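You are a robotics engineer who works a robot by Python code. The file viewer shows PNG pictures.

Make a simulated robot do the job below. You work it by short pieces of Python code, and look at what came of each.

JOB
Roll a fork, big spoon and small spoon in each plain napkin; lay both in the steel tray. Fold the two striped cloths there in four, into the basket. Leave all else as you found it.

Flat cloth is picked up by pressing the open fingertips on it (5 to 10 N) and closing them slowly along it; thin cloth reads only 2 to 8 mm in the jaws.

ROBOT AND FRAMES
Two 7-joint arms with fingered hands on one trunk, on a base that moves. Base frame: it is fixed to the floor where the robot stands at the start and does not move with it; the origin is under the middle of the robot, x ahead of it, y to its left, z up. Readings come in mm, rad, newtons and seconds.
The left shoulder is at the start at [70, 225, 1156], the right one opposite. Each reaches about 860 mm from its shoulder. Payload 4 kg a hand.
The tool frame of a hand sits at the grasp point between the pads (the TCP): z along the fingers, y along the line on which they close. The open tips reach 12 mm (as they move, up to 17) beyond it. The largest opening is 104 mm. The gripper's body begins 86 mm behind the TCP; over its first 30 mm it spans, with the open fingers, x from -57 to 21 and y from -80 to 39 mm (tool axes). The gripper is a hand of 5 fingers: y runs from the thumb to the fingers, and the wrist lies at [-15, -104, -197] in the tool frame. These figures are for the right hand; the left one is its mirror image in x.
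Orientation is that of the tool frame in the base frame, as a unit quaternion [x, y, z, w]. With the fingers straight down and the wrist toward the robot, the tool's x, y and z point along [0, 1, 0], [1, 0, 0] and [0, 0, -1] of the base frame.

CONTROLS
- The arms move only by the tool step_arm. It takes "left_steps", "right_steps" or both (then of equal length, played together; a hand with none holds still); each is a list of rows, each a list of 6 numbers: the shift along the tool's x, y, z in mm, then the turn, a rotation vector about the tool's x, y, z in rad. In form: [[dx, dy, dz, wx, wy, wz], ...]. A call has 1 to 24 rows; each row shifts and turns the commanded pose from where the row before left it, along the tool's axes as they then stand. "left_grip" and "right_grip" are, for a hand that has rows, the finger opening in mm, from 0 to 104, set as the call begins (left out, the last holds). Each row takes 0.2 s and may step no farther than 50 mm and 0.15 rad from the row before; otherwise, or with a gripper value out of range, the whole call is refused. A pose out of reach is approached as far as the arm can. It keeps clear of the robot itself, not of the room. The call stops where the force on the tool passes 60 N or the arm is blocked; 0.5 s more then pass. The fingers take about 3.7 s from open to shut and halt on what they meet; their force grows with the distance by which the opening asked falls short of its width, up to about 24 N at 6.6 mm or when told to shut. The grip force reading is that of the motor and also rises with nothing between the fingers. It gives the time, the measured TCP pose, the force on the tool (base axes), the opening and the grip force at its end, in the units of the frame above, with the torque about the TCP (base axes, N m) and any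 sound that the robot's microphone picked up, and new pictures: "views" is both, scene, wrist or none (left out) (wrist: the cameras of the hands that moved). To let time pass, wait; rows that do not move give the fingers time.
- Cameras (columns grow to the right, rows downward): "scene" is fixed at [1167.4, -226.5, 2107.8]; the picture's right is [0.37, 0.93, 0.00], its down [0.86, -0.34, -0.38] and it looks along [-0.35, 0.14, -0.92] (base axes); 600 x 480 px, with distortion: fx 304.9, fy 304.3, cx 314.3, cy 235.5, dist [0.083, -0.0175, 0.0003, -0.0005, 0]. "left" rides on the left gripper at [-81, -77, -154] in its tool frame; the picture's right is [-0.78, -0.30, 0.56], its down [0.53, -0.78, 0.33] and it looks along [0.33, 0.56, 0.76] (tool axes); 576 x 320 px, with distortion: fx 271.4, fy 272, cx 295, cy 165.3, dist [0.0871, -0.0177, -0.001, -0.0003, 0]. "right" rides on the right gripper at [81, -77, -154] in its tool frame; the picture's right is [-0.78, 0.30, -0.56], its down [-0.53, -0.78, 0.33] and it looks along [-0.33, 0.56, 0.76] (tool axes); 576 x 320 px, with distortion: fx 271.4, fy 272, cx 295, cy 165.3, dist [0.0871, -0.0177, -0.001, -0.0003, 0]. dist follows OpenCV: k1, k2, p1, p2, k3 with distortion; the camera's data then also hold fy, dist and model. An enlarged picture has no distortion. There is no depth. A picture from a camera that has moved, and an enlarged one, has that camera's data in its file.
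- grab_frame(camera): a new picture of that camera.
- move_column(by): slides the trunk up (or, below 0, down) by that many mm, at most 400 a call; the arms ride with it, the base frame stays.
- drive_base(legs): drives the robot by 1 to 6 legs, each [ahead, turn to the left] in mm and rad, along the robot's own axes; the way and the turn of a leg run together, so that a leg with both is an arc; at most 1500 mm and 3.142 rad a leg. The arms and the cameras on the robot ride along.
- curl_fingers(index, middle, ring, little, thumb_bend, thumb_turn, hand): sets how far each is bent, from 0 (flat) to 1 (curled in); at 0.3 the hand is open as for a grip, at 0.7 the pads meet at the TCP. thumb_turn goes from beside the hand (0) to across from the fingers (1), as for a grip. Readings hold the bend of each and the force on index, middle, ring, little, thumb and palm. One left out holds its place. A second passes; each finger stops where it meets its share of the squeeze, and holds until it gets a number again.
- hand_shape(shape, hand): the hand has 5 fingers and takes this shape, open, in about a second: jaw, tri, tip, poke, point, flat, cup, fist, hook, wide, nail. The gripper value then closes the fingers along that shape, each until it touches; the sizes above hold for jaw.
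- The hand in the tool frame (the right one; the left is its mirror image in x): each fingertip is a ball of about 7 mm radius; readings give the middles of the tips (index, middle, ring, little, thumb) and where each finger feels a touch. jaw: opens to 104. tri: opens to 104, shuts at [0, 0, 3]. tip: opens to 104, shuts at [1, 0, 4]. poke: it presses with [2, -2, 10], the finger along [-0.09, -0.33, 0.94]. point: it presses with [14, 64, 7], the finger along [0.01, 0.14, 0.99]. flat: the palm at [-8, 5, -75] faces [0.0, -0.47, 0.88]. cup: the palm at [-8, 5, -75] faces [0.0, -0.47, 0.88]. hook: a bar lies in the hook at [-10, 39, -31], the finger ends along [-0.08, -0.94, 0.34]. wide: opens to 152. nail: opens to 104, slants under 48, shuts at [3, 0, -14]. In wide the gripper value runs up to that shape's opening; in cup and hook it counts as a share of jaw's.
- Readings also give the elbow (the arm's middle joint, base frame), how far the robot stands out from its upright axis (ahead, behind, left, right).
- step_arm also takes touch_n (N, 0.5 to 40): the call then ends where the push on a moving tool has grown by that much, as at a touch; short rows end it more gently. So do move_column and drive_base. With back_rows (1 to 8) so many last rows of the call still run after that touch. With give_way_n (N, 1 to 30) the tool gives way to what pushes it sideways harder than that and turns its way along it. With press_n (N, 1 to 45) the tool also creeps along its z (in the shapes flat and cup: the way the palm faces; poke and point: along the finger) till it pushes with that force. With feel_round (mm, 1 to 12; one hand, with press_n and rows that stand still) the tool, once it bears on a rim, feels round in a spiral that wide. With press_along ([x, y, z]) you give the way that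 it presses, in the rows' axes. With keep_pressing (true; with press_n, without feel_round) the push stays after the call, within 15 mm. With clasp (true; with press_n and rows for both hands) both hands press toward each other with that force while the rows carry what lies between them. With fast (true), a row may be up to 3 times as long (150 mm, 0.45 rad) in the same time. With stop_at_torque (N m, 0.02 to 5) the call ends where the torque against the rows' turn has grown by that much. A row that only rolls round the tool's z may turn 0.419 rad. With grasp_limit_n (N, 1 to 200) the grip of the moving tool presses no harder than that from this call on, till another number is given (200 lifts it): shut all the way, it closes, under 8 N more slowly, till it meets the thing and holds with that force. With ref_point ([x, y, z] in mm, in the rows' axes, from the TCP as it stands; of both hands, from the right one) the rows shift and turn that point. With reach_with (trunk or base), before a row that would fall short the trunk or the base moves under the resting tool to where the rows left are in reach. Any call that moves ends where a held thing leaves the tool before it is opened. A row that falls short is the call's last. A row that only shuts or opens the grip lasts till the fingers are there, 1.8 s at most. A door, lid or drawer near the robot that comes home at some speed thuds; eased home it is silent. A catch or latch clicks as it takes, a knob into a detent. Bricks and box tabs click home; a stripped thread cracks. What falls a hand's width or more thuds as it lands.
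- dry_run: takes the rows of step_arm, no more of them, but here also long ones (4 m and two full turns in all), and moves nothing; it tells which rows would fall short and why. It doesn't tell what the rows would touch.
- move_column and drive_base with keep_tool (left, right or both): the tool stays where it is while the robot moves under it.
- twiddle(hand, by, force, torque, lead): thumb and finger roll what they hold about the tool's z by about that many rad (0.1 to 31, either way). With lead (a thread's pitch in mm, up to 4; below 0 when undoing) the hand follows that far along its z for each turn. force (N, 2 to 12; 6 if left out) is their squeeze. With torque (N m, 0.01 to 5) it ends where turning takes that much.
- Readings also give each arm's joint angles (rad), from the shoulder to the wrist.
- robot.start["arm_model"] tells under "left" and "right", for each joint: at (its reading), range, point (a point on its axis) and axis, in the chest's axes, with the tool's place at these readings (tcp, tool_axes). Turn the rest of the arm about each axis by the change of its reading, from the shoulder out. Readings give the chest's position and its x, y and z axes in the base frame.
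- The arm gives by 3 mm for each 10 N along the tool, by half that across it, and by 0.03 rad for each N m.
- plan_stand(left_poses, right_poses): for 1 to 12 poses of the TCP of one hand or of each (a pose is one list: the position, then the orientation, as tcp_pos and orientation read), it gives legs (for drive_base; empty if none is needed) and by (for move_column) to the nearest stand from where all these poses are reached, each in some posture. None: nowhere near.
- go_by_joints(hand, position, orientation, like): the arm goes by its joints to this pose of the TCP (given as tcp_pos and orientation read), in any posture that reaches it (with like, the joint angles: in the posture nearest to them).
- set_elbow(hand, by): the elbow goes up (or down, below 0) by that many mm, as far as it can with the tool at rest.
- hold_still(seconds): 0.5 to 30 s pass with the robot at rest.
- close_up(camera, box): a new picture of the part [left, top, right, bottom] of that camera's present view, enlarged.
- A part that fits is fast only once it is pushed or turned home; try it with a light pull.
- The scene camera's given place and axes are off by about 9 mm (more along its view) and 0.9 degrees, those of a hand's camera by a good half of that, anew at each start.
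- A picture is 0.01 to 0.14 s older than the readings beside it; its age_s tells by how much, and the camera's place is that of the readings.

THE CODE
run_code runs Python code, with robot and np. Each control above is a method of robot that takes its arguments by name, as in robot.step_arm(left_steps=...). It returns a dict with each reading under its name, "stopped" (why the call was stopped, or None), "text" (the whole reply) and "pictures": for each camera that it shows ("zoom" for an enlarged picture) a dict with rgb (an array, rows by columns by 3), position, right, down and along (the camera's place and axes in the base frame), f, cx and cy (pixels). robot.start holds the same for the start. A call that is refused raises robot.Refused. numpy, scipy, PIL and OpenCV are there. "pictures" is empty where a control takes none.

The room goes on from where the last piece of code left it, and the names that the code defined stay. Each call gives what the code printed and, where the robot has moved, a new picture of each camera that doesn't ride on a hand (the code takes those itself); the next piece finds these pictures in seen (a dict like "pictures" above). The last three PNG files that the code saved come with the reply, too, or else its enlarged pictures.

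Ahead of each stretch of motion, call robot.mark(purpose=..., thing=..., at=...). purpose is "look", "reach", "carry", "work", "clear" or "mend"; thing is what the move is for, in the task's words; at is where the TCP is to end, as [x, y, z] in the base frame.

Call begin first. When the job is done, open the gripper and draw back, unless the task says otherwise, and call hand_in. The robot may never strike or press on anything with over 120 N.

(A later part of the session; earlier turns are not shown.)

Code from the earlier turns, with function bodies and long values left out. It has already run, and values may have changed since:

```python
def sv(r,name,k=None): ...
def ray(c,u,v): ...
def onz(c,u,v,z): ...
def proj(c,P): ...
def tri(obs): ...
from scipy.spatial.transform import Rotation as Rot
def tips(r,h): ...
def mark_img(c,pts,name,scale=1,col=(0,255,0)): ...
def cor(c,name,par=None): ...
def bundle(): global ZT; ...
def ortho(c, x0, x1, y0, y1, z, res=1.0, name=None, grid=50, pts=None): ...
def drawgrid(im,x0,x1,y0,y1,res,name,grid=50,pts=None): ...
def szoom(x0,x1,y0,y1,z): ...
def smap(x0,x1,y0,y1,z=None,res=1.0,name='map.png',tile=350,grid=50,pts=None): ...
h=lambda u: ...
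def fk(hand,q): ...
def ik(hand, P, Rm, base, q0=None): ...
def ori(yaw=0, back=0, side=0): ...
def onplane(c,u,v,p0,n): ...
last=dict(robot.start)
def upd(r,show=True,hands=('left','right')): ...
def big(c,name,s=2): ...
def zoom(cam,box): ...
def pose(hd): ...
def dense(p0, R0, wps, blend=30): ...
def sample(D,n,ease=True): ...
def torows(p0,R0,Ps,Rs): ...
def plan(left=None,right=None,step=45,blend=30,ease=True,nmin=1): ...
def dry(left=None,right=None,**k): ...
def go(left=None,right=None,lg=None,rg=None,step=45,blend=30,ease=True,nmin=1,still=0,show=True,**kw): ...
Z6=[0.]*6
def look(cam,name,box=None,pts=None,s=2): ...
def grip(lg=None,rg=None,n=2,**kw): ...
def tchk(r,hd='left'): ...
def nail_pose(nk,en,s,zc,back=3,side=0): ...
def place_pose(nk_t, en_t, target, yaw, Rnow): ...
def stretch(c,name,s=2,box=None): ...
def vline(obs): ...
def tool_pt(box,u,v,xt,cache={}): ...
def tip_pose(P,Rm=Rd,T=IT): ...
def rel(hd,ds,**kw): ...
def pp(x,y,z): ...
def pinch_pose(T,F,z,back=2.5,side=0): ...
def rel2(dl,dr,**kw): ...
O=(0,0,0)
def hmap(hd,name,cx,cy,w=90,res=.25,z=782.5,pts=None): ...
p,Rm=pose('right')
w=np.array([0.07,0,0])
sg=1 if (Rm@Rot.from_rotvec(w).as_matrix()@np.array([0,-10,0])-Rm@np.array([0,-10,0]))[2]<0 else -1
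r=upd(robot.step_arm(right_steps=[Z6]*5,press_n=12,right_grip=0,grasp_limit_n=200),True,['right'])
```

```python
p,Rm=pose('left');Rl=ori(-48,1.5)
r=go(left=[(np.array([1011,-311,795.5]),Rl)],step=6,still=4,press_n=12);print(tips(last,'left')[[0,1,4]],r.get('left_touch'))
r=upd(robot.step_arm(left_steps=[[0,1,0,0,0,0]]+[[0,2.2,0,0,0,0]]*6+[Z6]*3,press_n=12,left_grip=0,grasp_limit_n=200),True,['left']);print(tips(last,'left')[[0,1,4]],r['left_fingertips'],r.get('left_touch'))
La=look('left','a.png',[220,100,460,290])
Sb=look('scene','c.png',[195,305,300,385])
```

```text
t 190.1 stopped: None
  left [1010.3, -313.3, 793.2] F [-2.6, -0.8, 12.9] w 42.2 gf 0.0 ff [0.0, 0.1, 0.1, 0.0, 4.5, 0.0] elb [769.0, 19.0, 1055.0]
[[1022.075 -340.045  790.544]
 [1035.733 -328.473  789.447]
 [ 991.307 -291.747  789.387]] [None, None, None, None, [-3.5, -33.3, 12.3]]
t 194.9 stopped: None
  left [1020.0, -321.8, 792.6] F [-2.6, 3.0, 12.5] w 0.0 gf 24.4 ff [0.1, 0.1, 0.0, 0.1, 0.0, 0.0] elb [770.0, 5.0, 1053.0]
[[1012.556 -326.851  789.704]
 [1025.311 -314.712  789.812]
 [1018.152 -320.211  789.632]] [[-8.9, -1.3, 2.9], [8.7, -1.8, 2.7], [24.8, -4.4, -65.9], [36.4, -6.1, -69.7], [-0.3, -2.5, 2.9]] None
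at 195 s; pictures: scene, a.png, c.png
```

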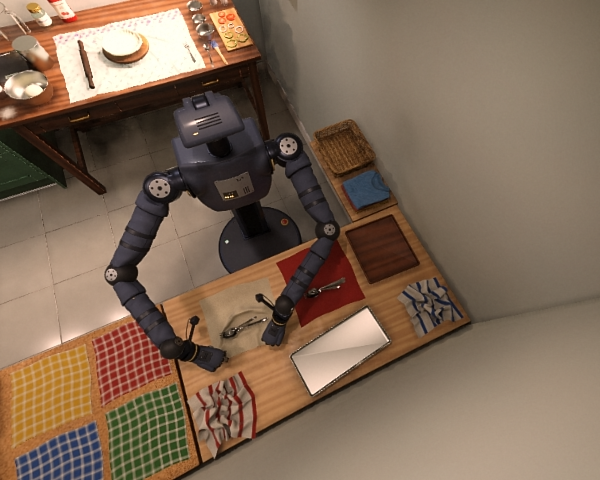

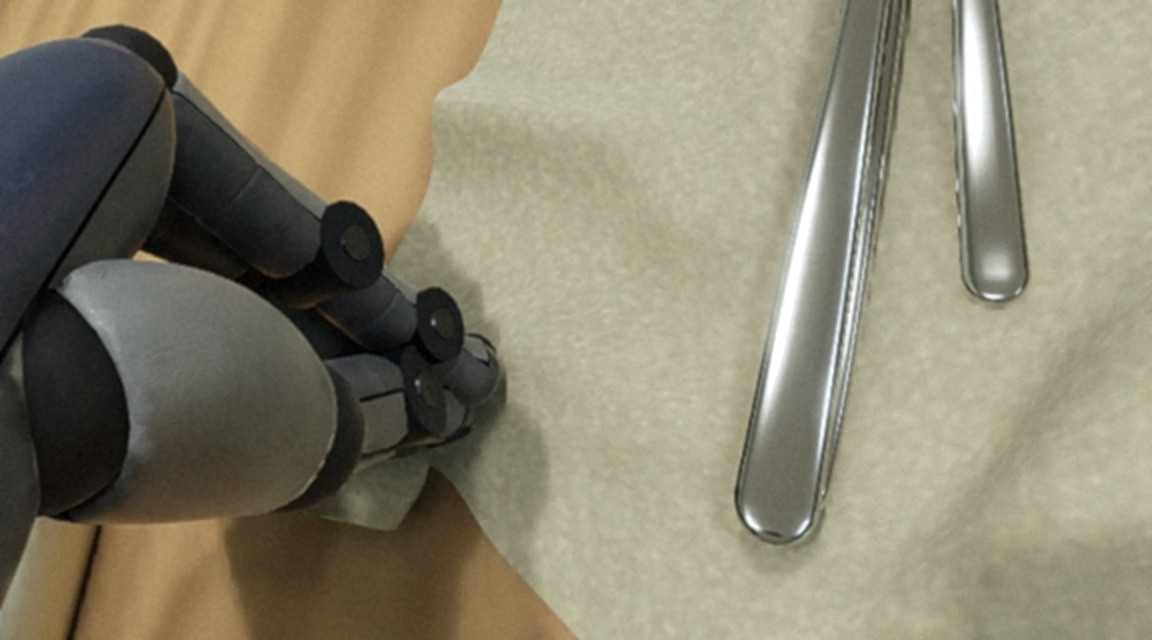

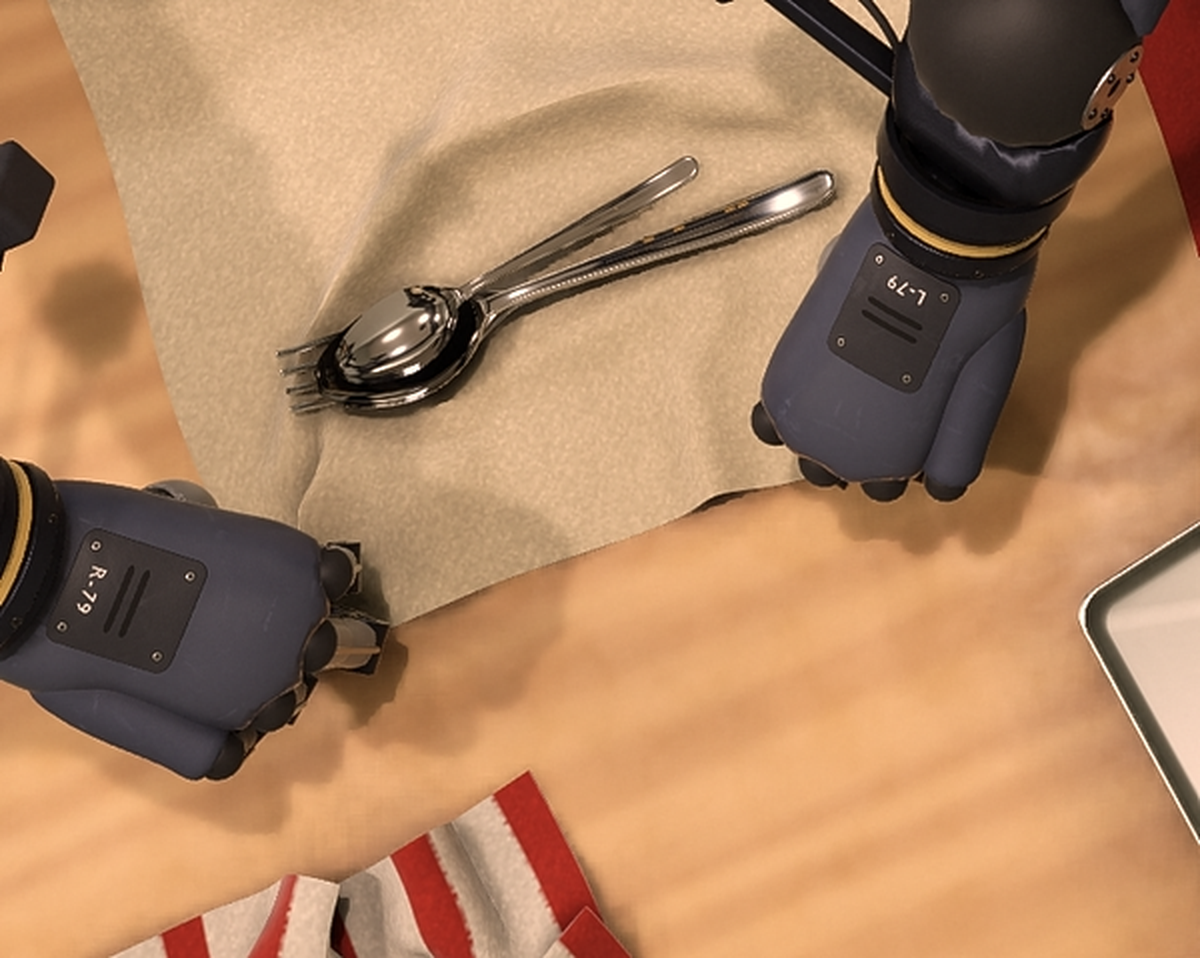

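```python
robot.mark(purpose='work',thing='beige napkin',at=[915,-315,812])
r=rel2([(0,0,5),(-1,0,7),(-2,0,8),(-3,0,6)],[(0,0,5),(-1,0,7),(-2,0,8),(-3,0,6)])
print(last['left_fingertips'],last['right_fingertips'])
La=look('left','a.png',[180,60,540,310])
Ra=look('right','b.png',[40,60,400,310])
Sb=look('scene','c.png',[195,305,300,385])
```

```text
t 196.2 stopped: None
  left [1015.4, -322.6, 809.8] F [0.2, 0.3, -0.5] w 0.0 gf 23.9 ff [0.0, 0.0, 0.0, 0.0, 0.0, 0.1] elb [772.0, 14.0, 1062.0]
  right [1014.2, -523.2, 812.4] F [0.5, 0.0, -2.0] w 0.0 gf 23.7 ff [0.0, 0.0, 0.0, 0.0, 0.1, 0.1] elb [662.0, -728.0, 1046.0]
[[-9.9, -0.2, 3.3], [8.7, -1.8, 2.7], [24.8, -4.4, -65.9], [36.4, -6.1, -69.7], [0.1, -2.2, 3.1]] [[10.9, 1.6, 4.6], [-9.4, 2.0, 3.8], [-25.1, -5.2, -65.8], [-36.8, -6.1, -70.1], [-0.4, -8.4, 2.8]]
at 197 s; pictures: scene, a.png, b.png, c.png
```

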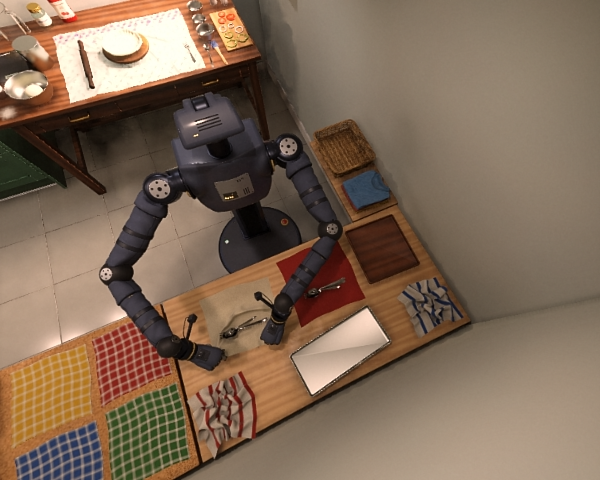

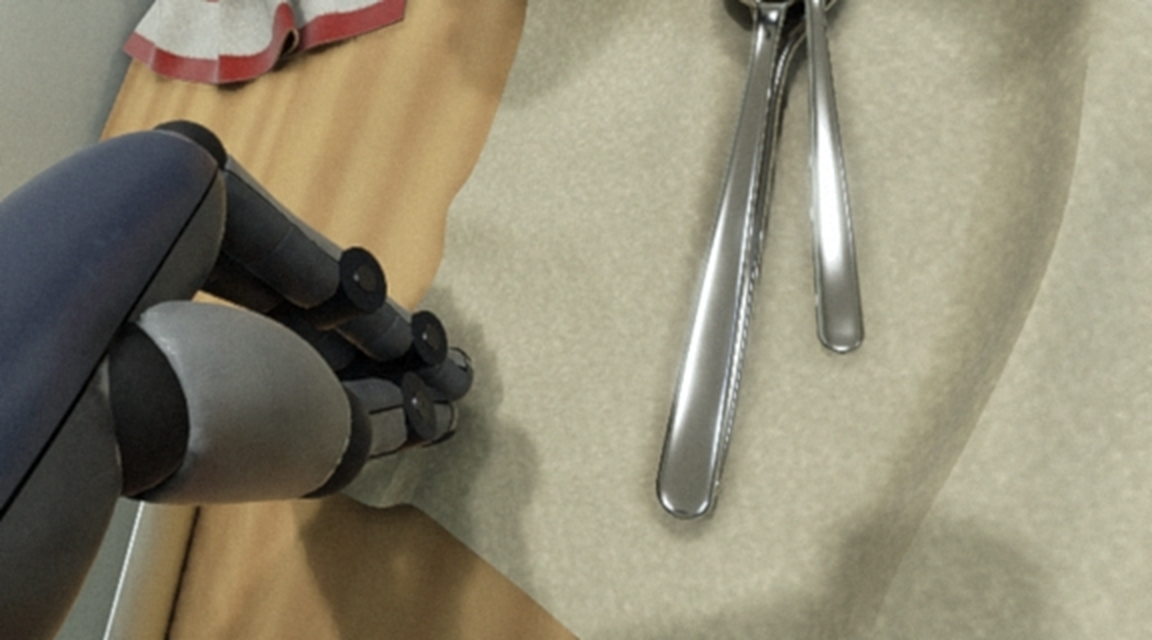

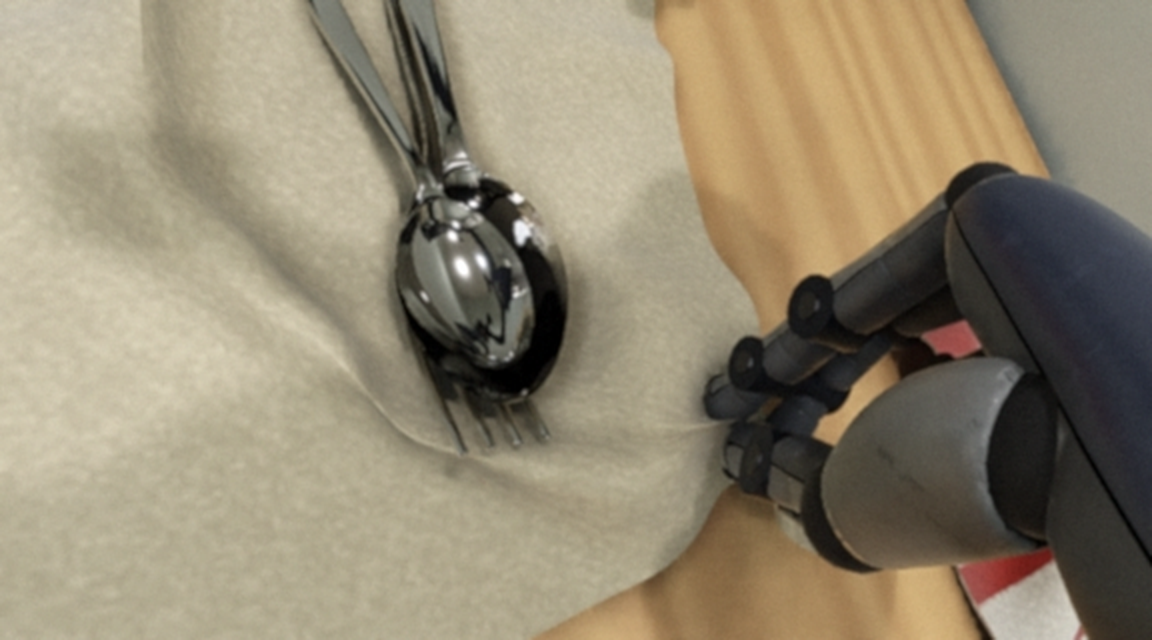

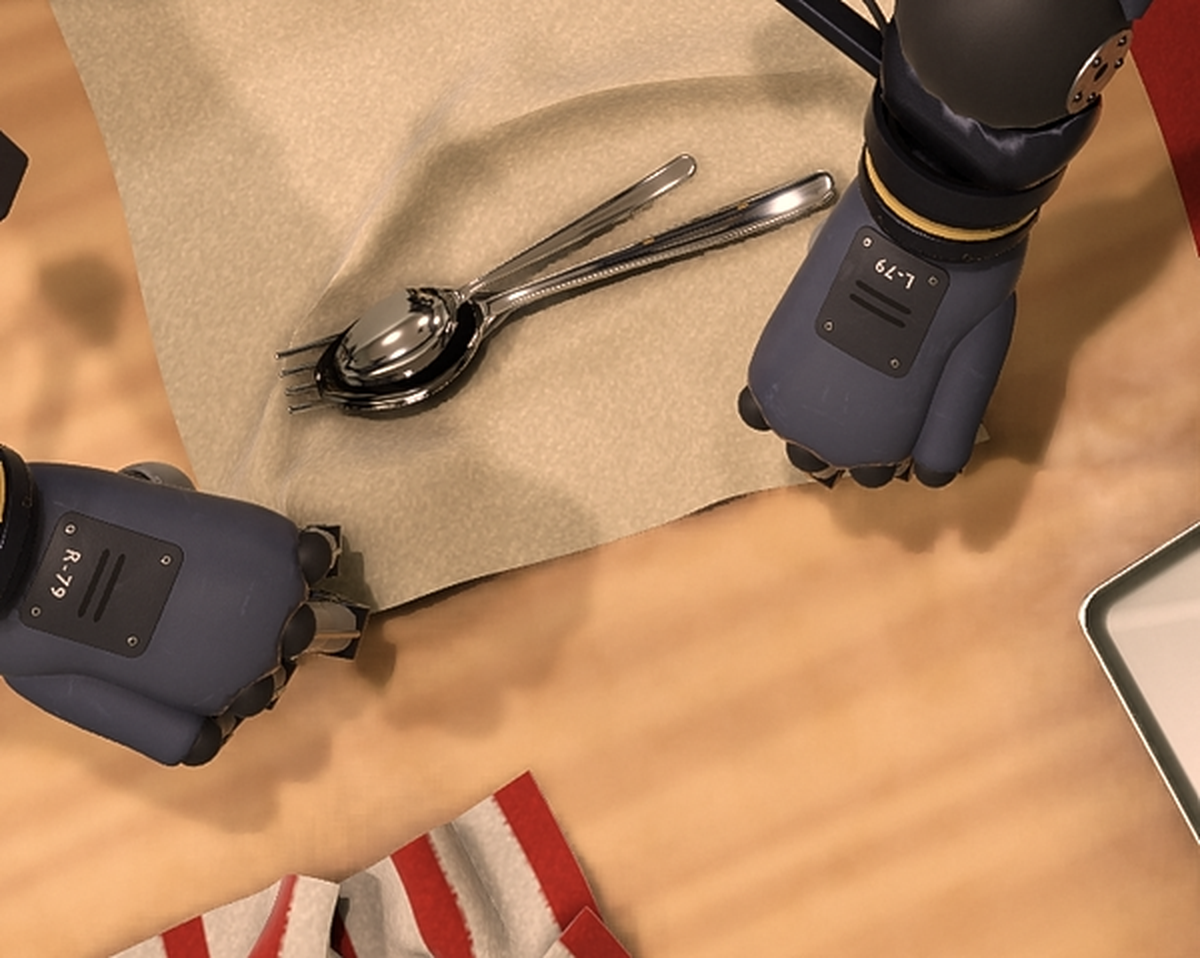

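```python
robot.mark(purpose='mend',thing='beige napkin, far left corner',at=[1016,-335,794])
PL=pinch_pose((1003,-294),(1027,-381),803,back=.5);print(PL[0],PL[2])
dry(left=[(PL[0]-[0,0,10],PL[1])])
r=go(left=[(PL[0]+[0,0,6],PL[1]),(PL[0],PL[1])],lg=PL[2],step=15,still=9)
hmap('left','a.png',1000,-335,w=100);print(tips(last,'left')[[0,1,4]],last['left_fingertips'])
```

```text
[1015.  -337.5  803. ] 75.74965373894794
5 rows; every row is in reach
left fingertips at the last pose, as now bent (base frame): [[1007.0, -343.0, 789.0], [1024.0, -336.0, 790.0], [1037.0, -324.0, 852.0], [1048.0, -319.0, 858.0], [1013.0, -333.0, 791.0]]
t 201.6 stopped: None
  left [1015.4, -337.1, 803.1] F [-1.9, 0.2, 0.4] w 76.6 gf 0.0 ff [0.0, 0.0, 0.0, 0.0, 0.1, 0.0] elb [772.0, -27.0, 1049.0]
[[1018.268 -382.934  799.46 ]
 [1036.453 -377.783  799.376]
 [1002.667 -292.716  799.621]] [[-9.5, 44.9, 4.0], [9.4, 44.8, 4.1], [25.2, -7.5, -55.1], [37.3, -7.6, -62.4], [-0.4, -46.2, 3.1]]
at 202 s; pictures: scene, a.png
```

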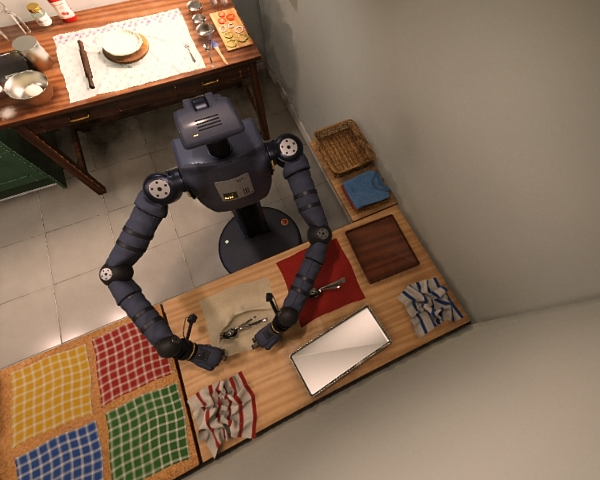

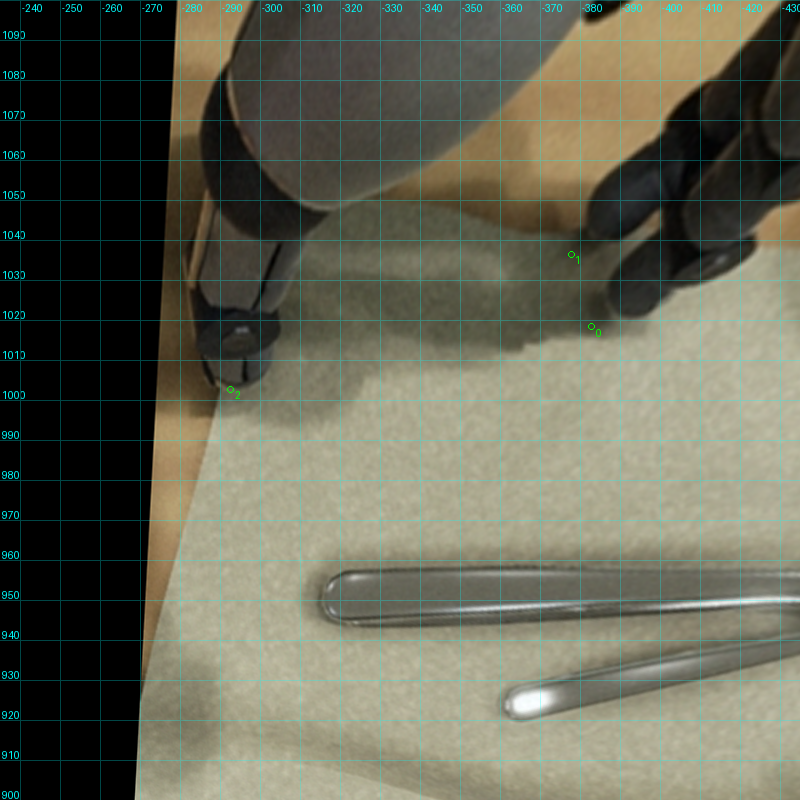

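```python
PL=pinch_pose((1015,-304),(1025,-394),795,back=.6)
dry(left=[(PL[0]-[0,0,5],PL[1])])
r=go(left=[(PL[0]+[0,0,6],PL[1]),(PL[0],PL[1])],step=12,blend=4,still=3,press_n=9);print(tips(last,'left')[[0,1,4]],r.get('left_touch'))
r=upd(robot.step_arm(left_steps=[Z6]*6,press_n=9,left_grip=35,grasp_limit_n=200),True,['left']);print(tips(last,'left')[[0,1,4]],r['left_fingertips'],r.get('left_touch'))
La=look('left','a.png',[200,80,480,320])
Sb=look('scene','c.png',[195,305,300,385])
```

```text
2 rows; every row is in reach
left fingertips at the last pose, as now bent (base frame): [[1016.0, -394.0, 786.0], [1034.0, -392.0, 786.0], [1044.0, -339.0, 845.0], [1056.0, -336.0, 852.0], [1015.0, -303.0, 787.0]]
t 203.7 stopped: None
  left [1020.4, -349.9, 792.4] F [-0.9, -0.1, 10.6] w 74.1 gf 2.8 ff [0.0, 0.1, 0.1, 0.0, 0.1, 0.0] elb [769.0, -75.0, 1049.0]
[[1015.492 -393.766  787.43 ]
 [1034.183 -388.297  788.726]
 [1014.885 -305.149  789.502]] None
t 205.8 stopped: None
  left [1020.0, -352.1, 791.4] F [-0.1, -2.2, 11.5] w 18.9 gf 1.0 ff [0.0, 0.1, 0.0, 0.0, 1.4, 0.0] elb [769.0, -76.0, 1047.0]
[[1013.086 -367.24   788.863]
 [1029.719 -363.039  787.865]
 [1017.544 -342.049  789.589]] [[-8.6, 14.2, 2.8], [8.4, 11.9, 3.8], [25.5, -5.5, -60.8], [35.3, -6.5, -65.6], [-1.3, -10.3, 1.6]] [None, None, None, None, [-4.6, -14.4, 10.6]]
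at 206 s; pictures: scene, a.png, c.png
```

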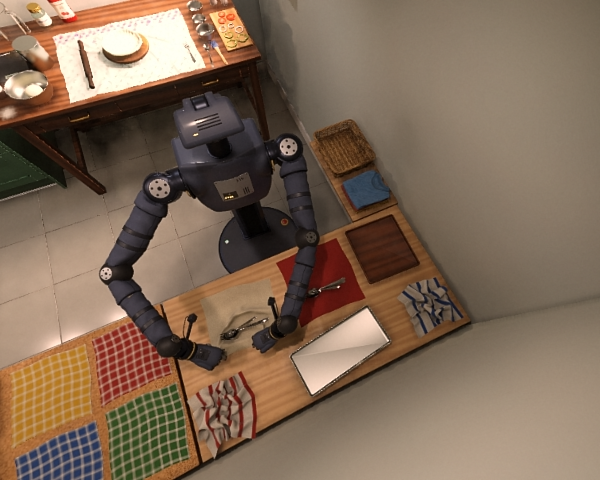

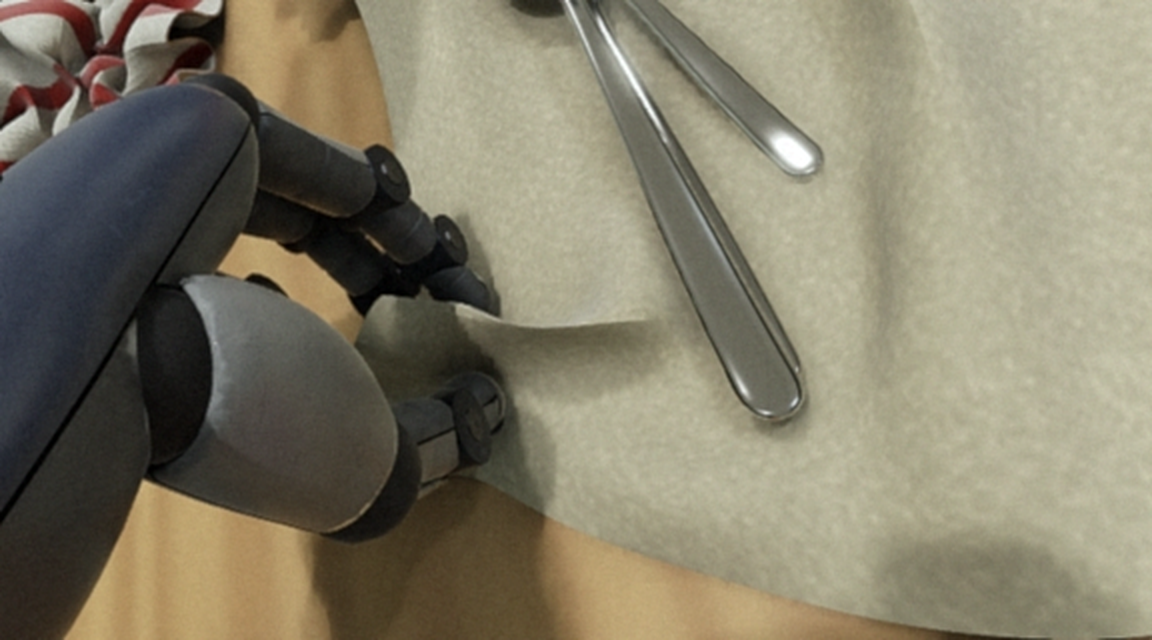

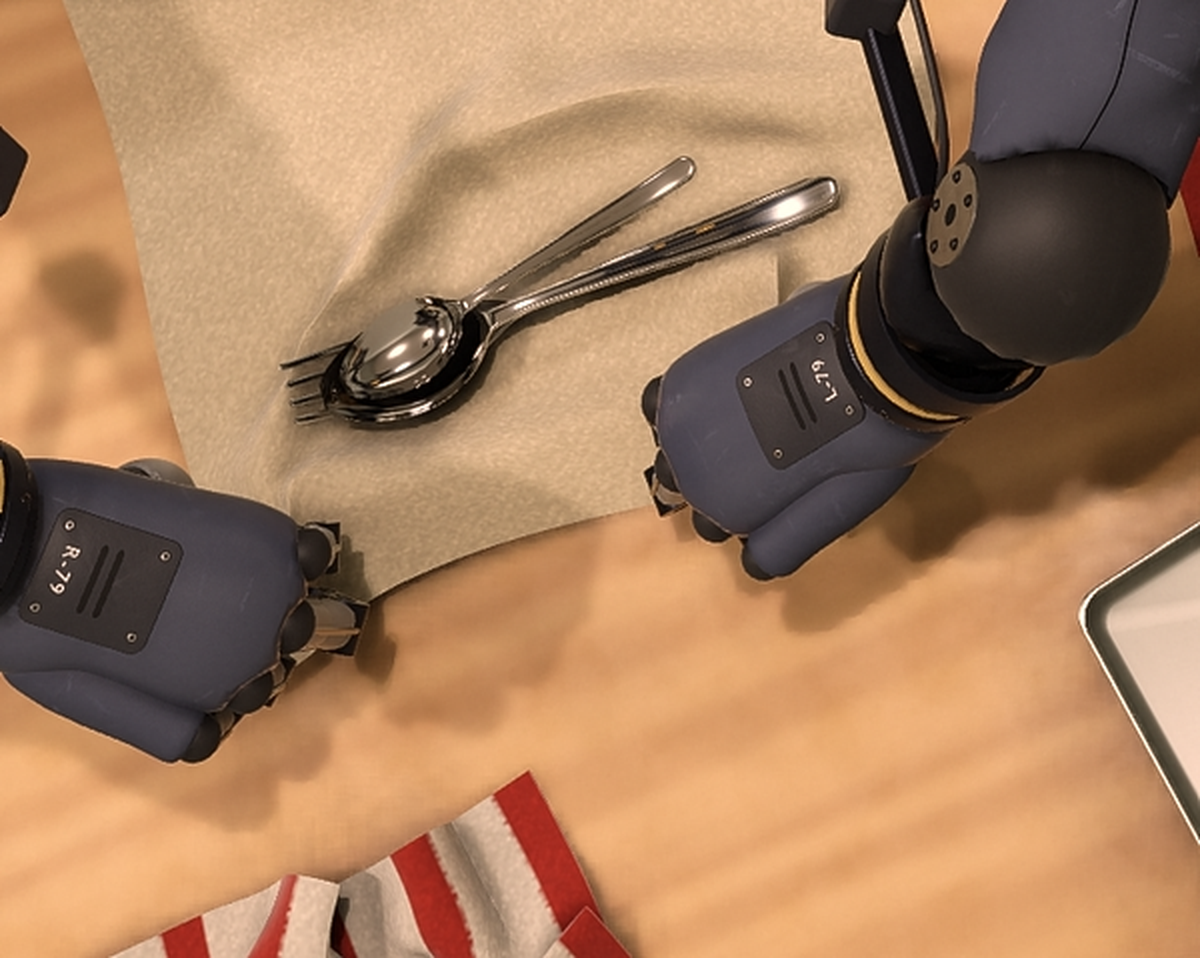

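```python
r=upd(robot.step_arm(left_steps=[Z6]*4,left_grip=0),True,['left']);print(r['left_fingertips'])
robot.mark(purpose='work',thing='beige napkin',at=[925,-335,820])
pl,Rl=pose('left');pr,Rr_=pose('right')
Ry=lambda a:Rot.from_euler('y',a,degrees=True).as_matrix()
Rz=lambda a:Rot.from_euler('z',a,degrees=True).as_matrix()
r=go(left=[(pl+[-2,3,18],None),((995,-340,838),Ry(-12)@Rl)],right=[((992,-531,840),Ry(-12)@Rr_)],step=14,blend=12)
print(last['left_fingertips'],last['right_fingertips'])
La=look('left','a.png')
Ra=look('right','b.png')
Sb=look('scene','c.png',[190,275,305,385])
```

```text
t 207.7 stopped: None
  left [1019.3, -353.8, 791.7] F [-0.7, -5.1, 10.6] w 6.2 gf 24.1 ff [0.1, 0.1, 0.1, 0.0, 0.1, 0.0] elb [769.0, -76.0, 1047.0]
[[-8.4, 10.0, 3.6], [6.2, 7.5, 2.4], [24.8, -5.1, -64.8], [36.3, -5.2, -70.1], [-3.2, -2.0, -0.8]]
t 209.6 stopped: None
  left [995.5, -338.2, 831.9] F [-1.0, -5.3, -0.8] w 0.0 gf 23.7 ff [0.0, 0.0, 0.0, 0.1, 0.0, 0.1] elb [771.0, 16.0, 1060.0]
  right [993.1, -530.1, 839.4] F [-0.7, 6.0, -0.1] w 0.0 gf 23.8 ff [0.1, 0.0, 0.0, 0.0, 0.0, 0.1] elb [615.0, -764.1, 1059.0]
[[-10.0, 12.8, 5.9], [8.9, -0.6, 1.1], [25.5, -4.4, -66.8], [36.3, -5.2, -70.1], [-4.1, 3.4, -1.7]] [[11.5, 3.4, 4.1], [-9.4, 2.0, 3.8], [-25.1, -5.2, -65.8], [-36.8, -6.1, -70.1], [-0.4, -8.4, 2.8]]
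at 210 s; pictures: scene, a.png, b.png, c.png
```

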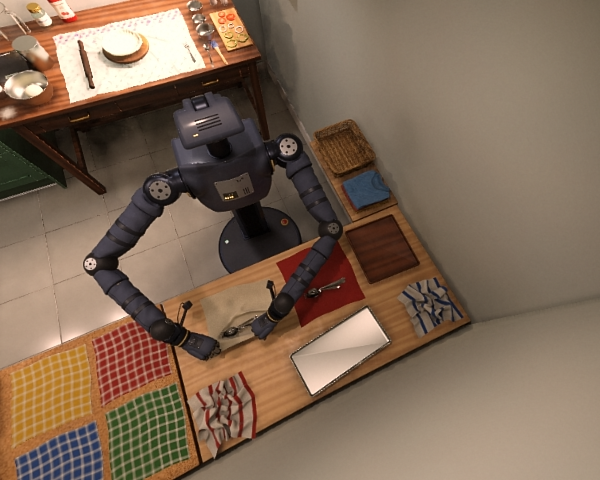

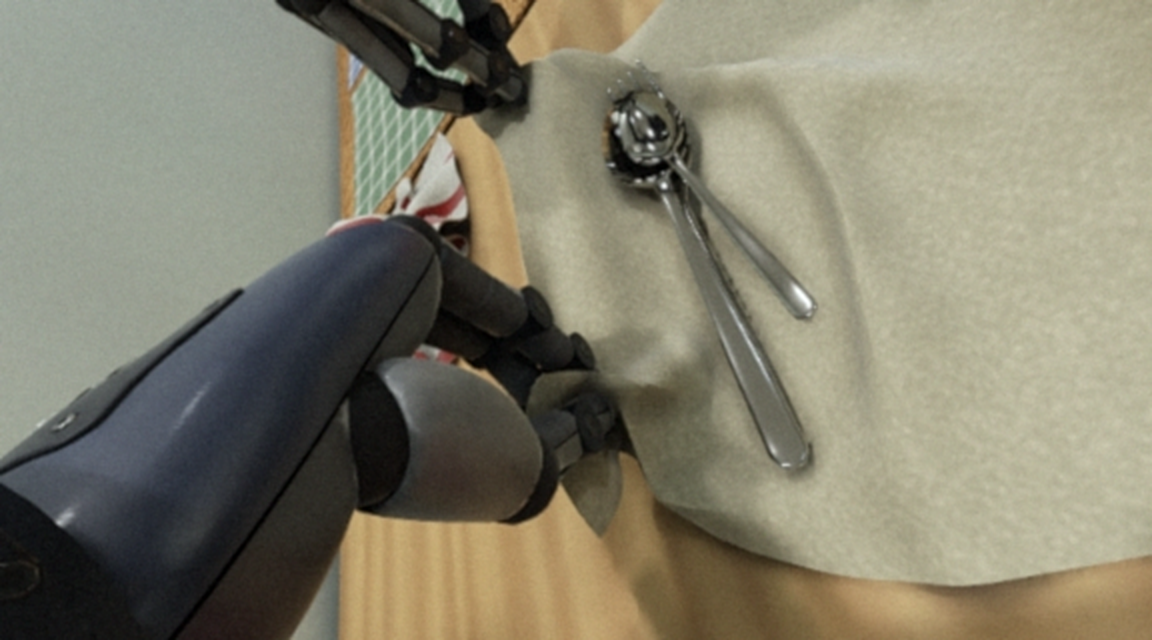

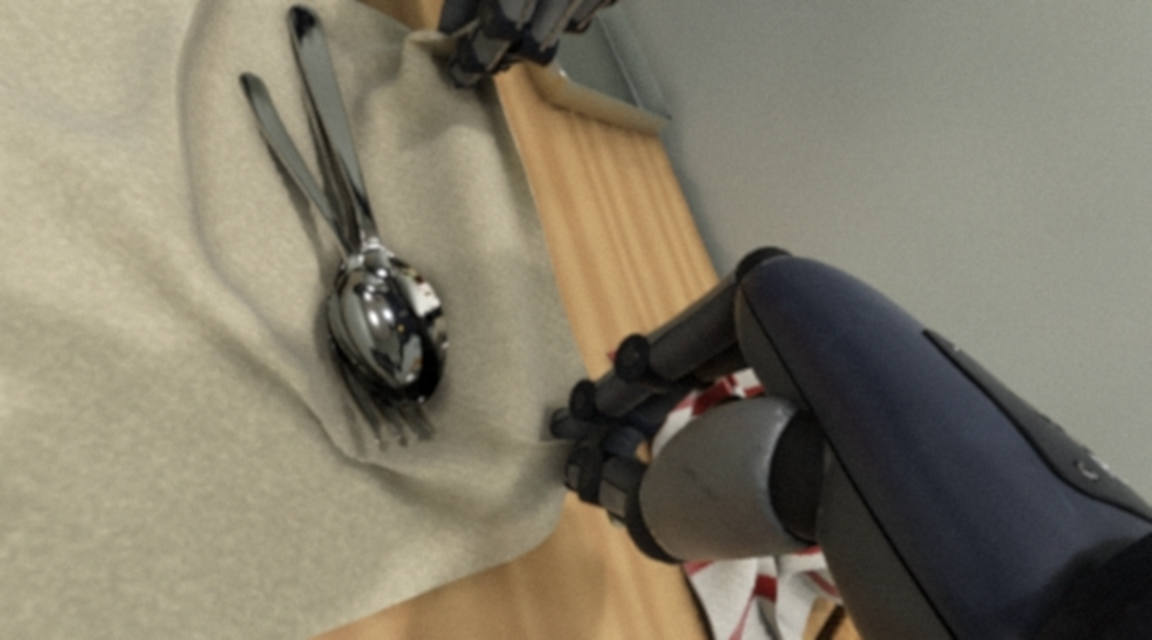

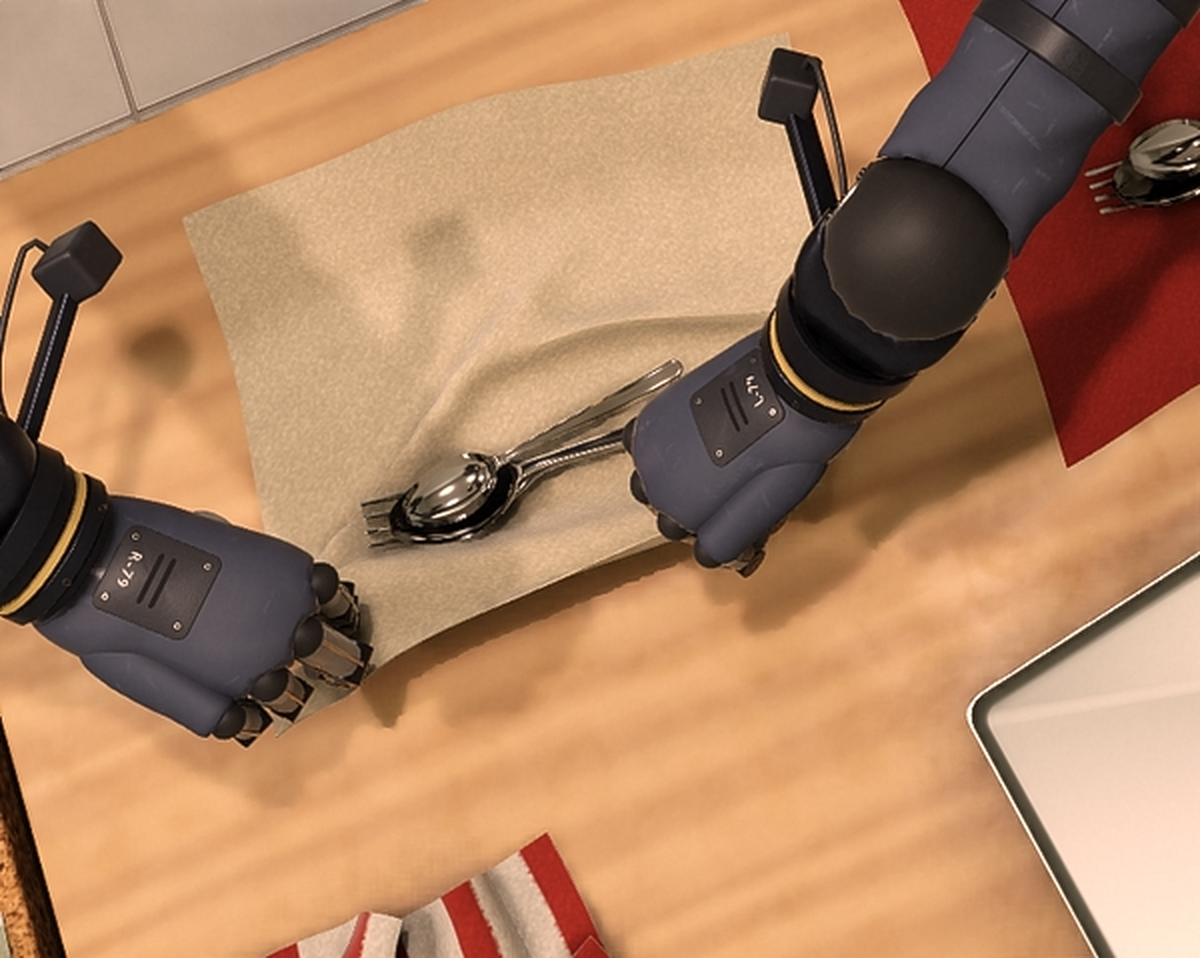

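```python
pl,Rl=pose('left');pr,Rr_=pose('right')
wl=[((962,-340,842),Ry(-10)@Rl),((925,-338,828),Ry(-20)@Rl)];wr=[((966,-521,843),Ry(-10)@Rr_),((936,-519,832),Ry(-20)@Rr_)]
r=go(left=wl,right=wr,step=14,blend=20)
La=look('left','a.png')
Ra=look('right','b.png')
Sb=look('scene','c.png',[190,275,305,385])
```

```text
t 212.3 stopped: None
  left [925.2, -336.1, 826.9] F [-0.3, -5.3, -0.6] w 0.0 gf 23.8 ff [0.0, 0.0, 0.0, 0.0, 0.1, 0.0] elb [745.0, 69.0, 1032.0]
  right [936.1, -520.4, 831.4] F [-0.7, 2.8, -0.1] w 0.0 gf 24.1 ff [0.1, 0.1, 0.0, 0.0, 0.0, 0.0] elb [538.0, -790.0, 1051.0]
at 212 s; pictures: scene, a.png, b.png, c.png
```

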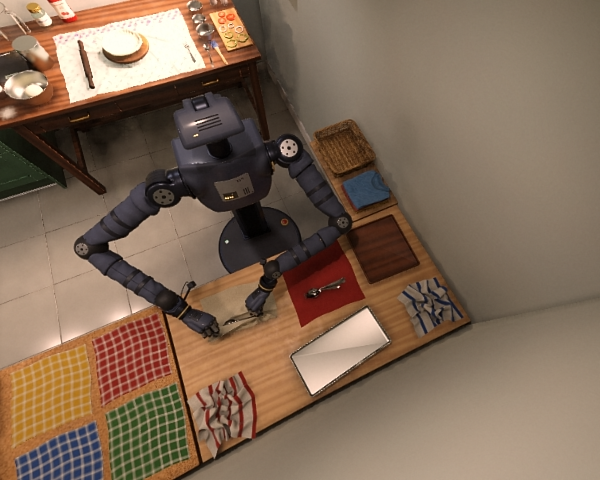

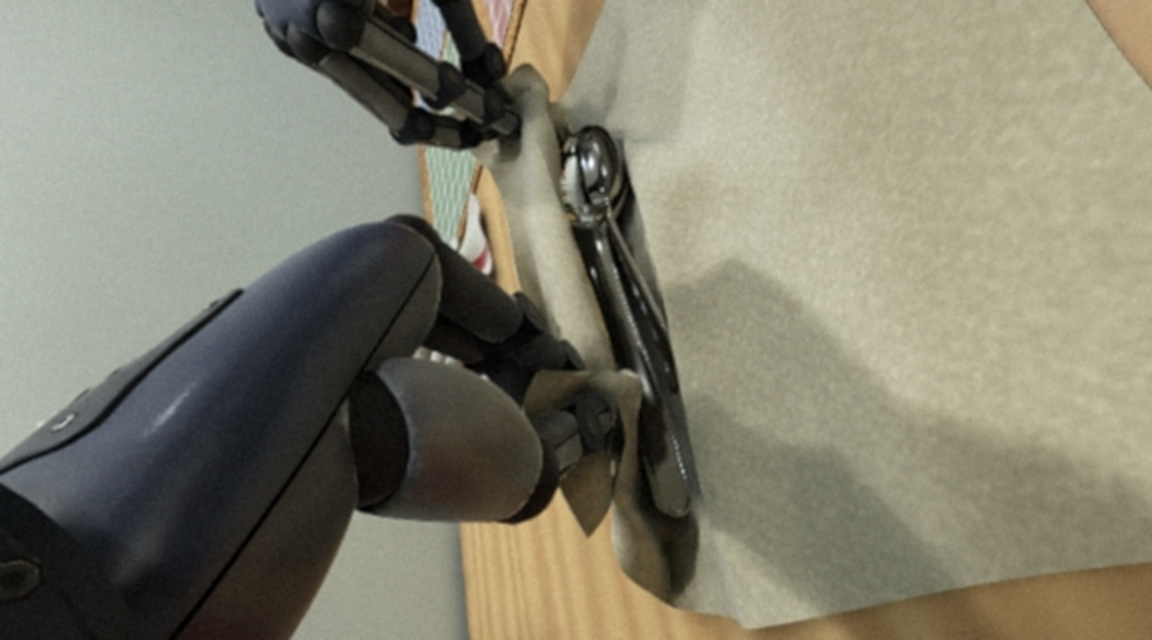

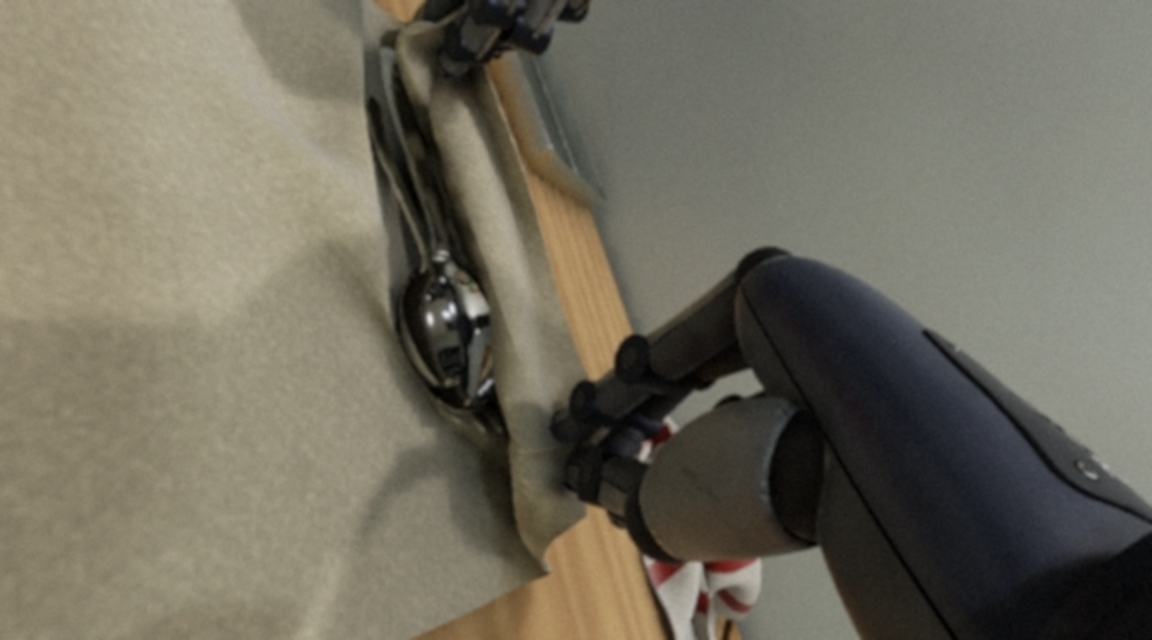

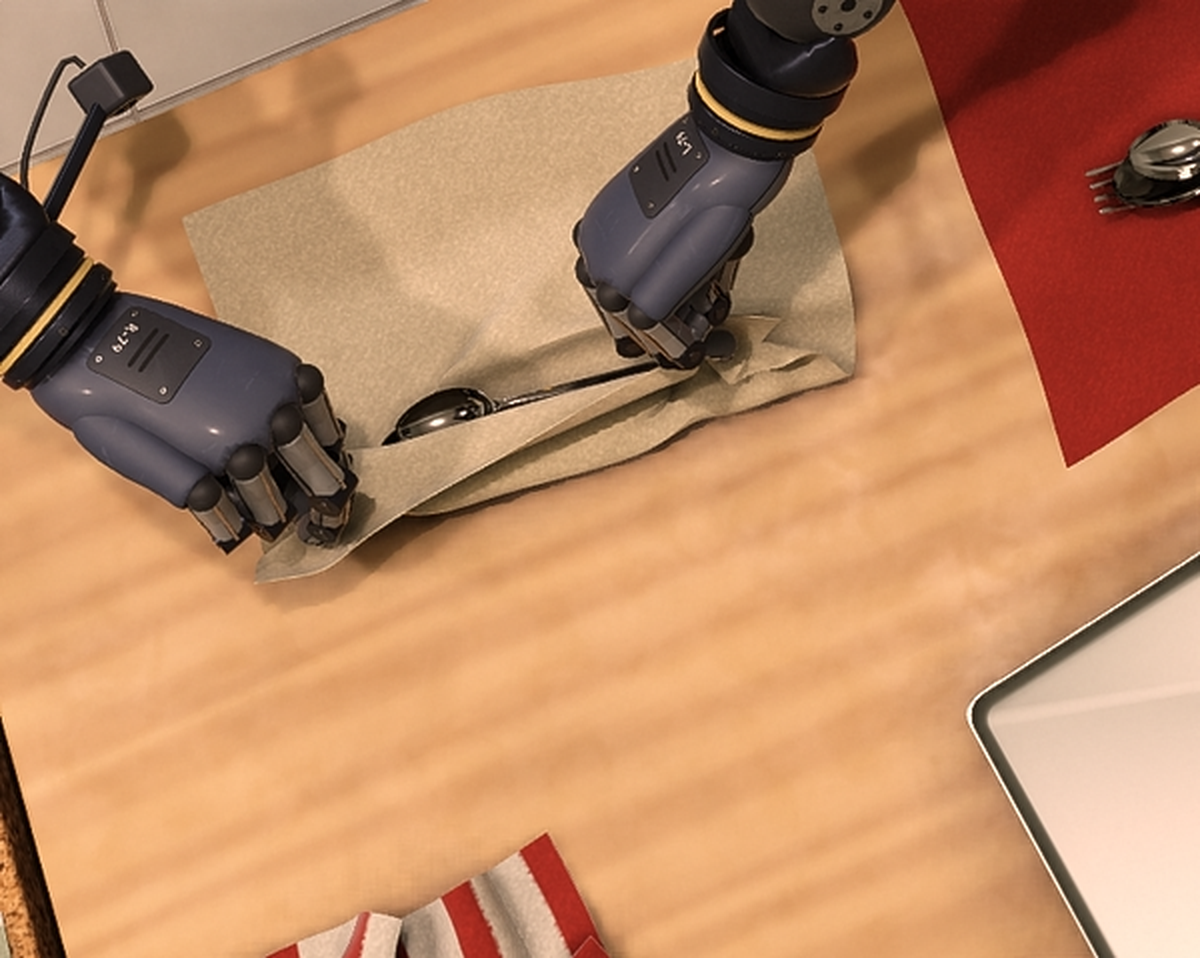

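```python
La=look('left','a.png',[220,130,420,320])
Ra=look('right','b.png',[140,100,340,300])
M=smap(850,1020,-600,-240,z=800,res=.3,name='map.png',grid=20,tile=400,pts=np.r_[tips(last,'left')[[0,1,4]],tips(last,'right')[[0,1,4]]])
```

```text
at 212 s; pictures: a.png, b.png, map.png
```

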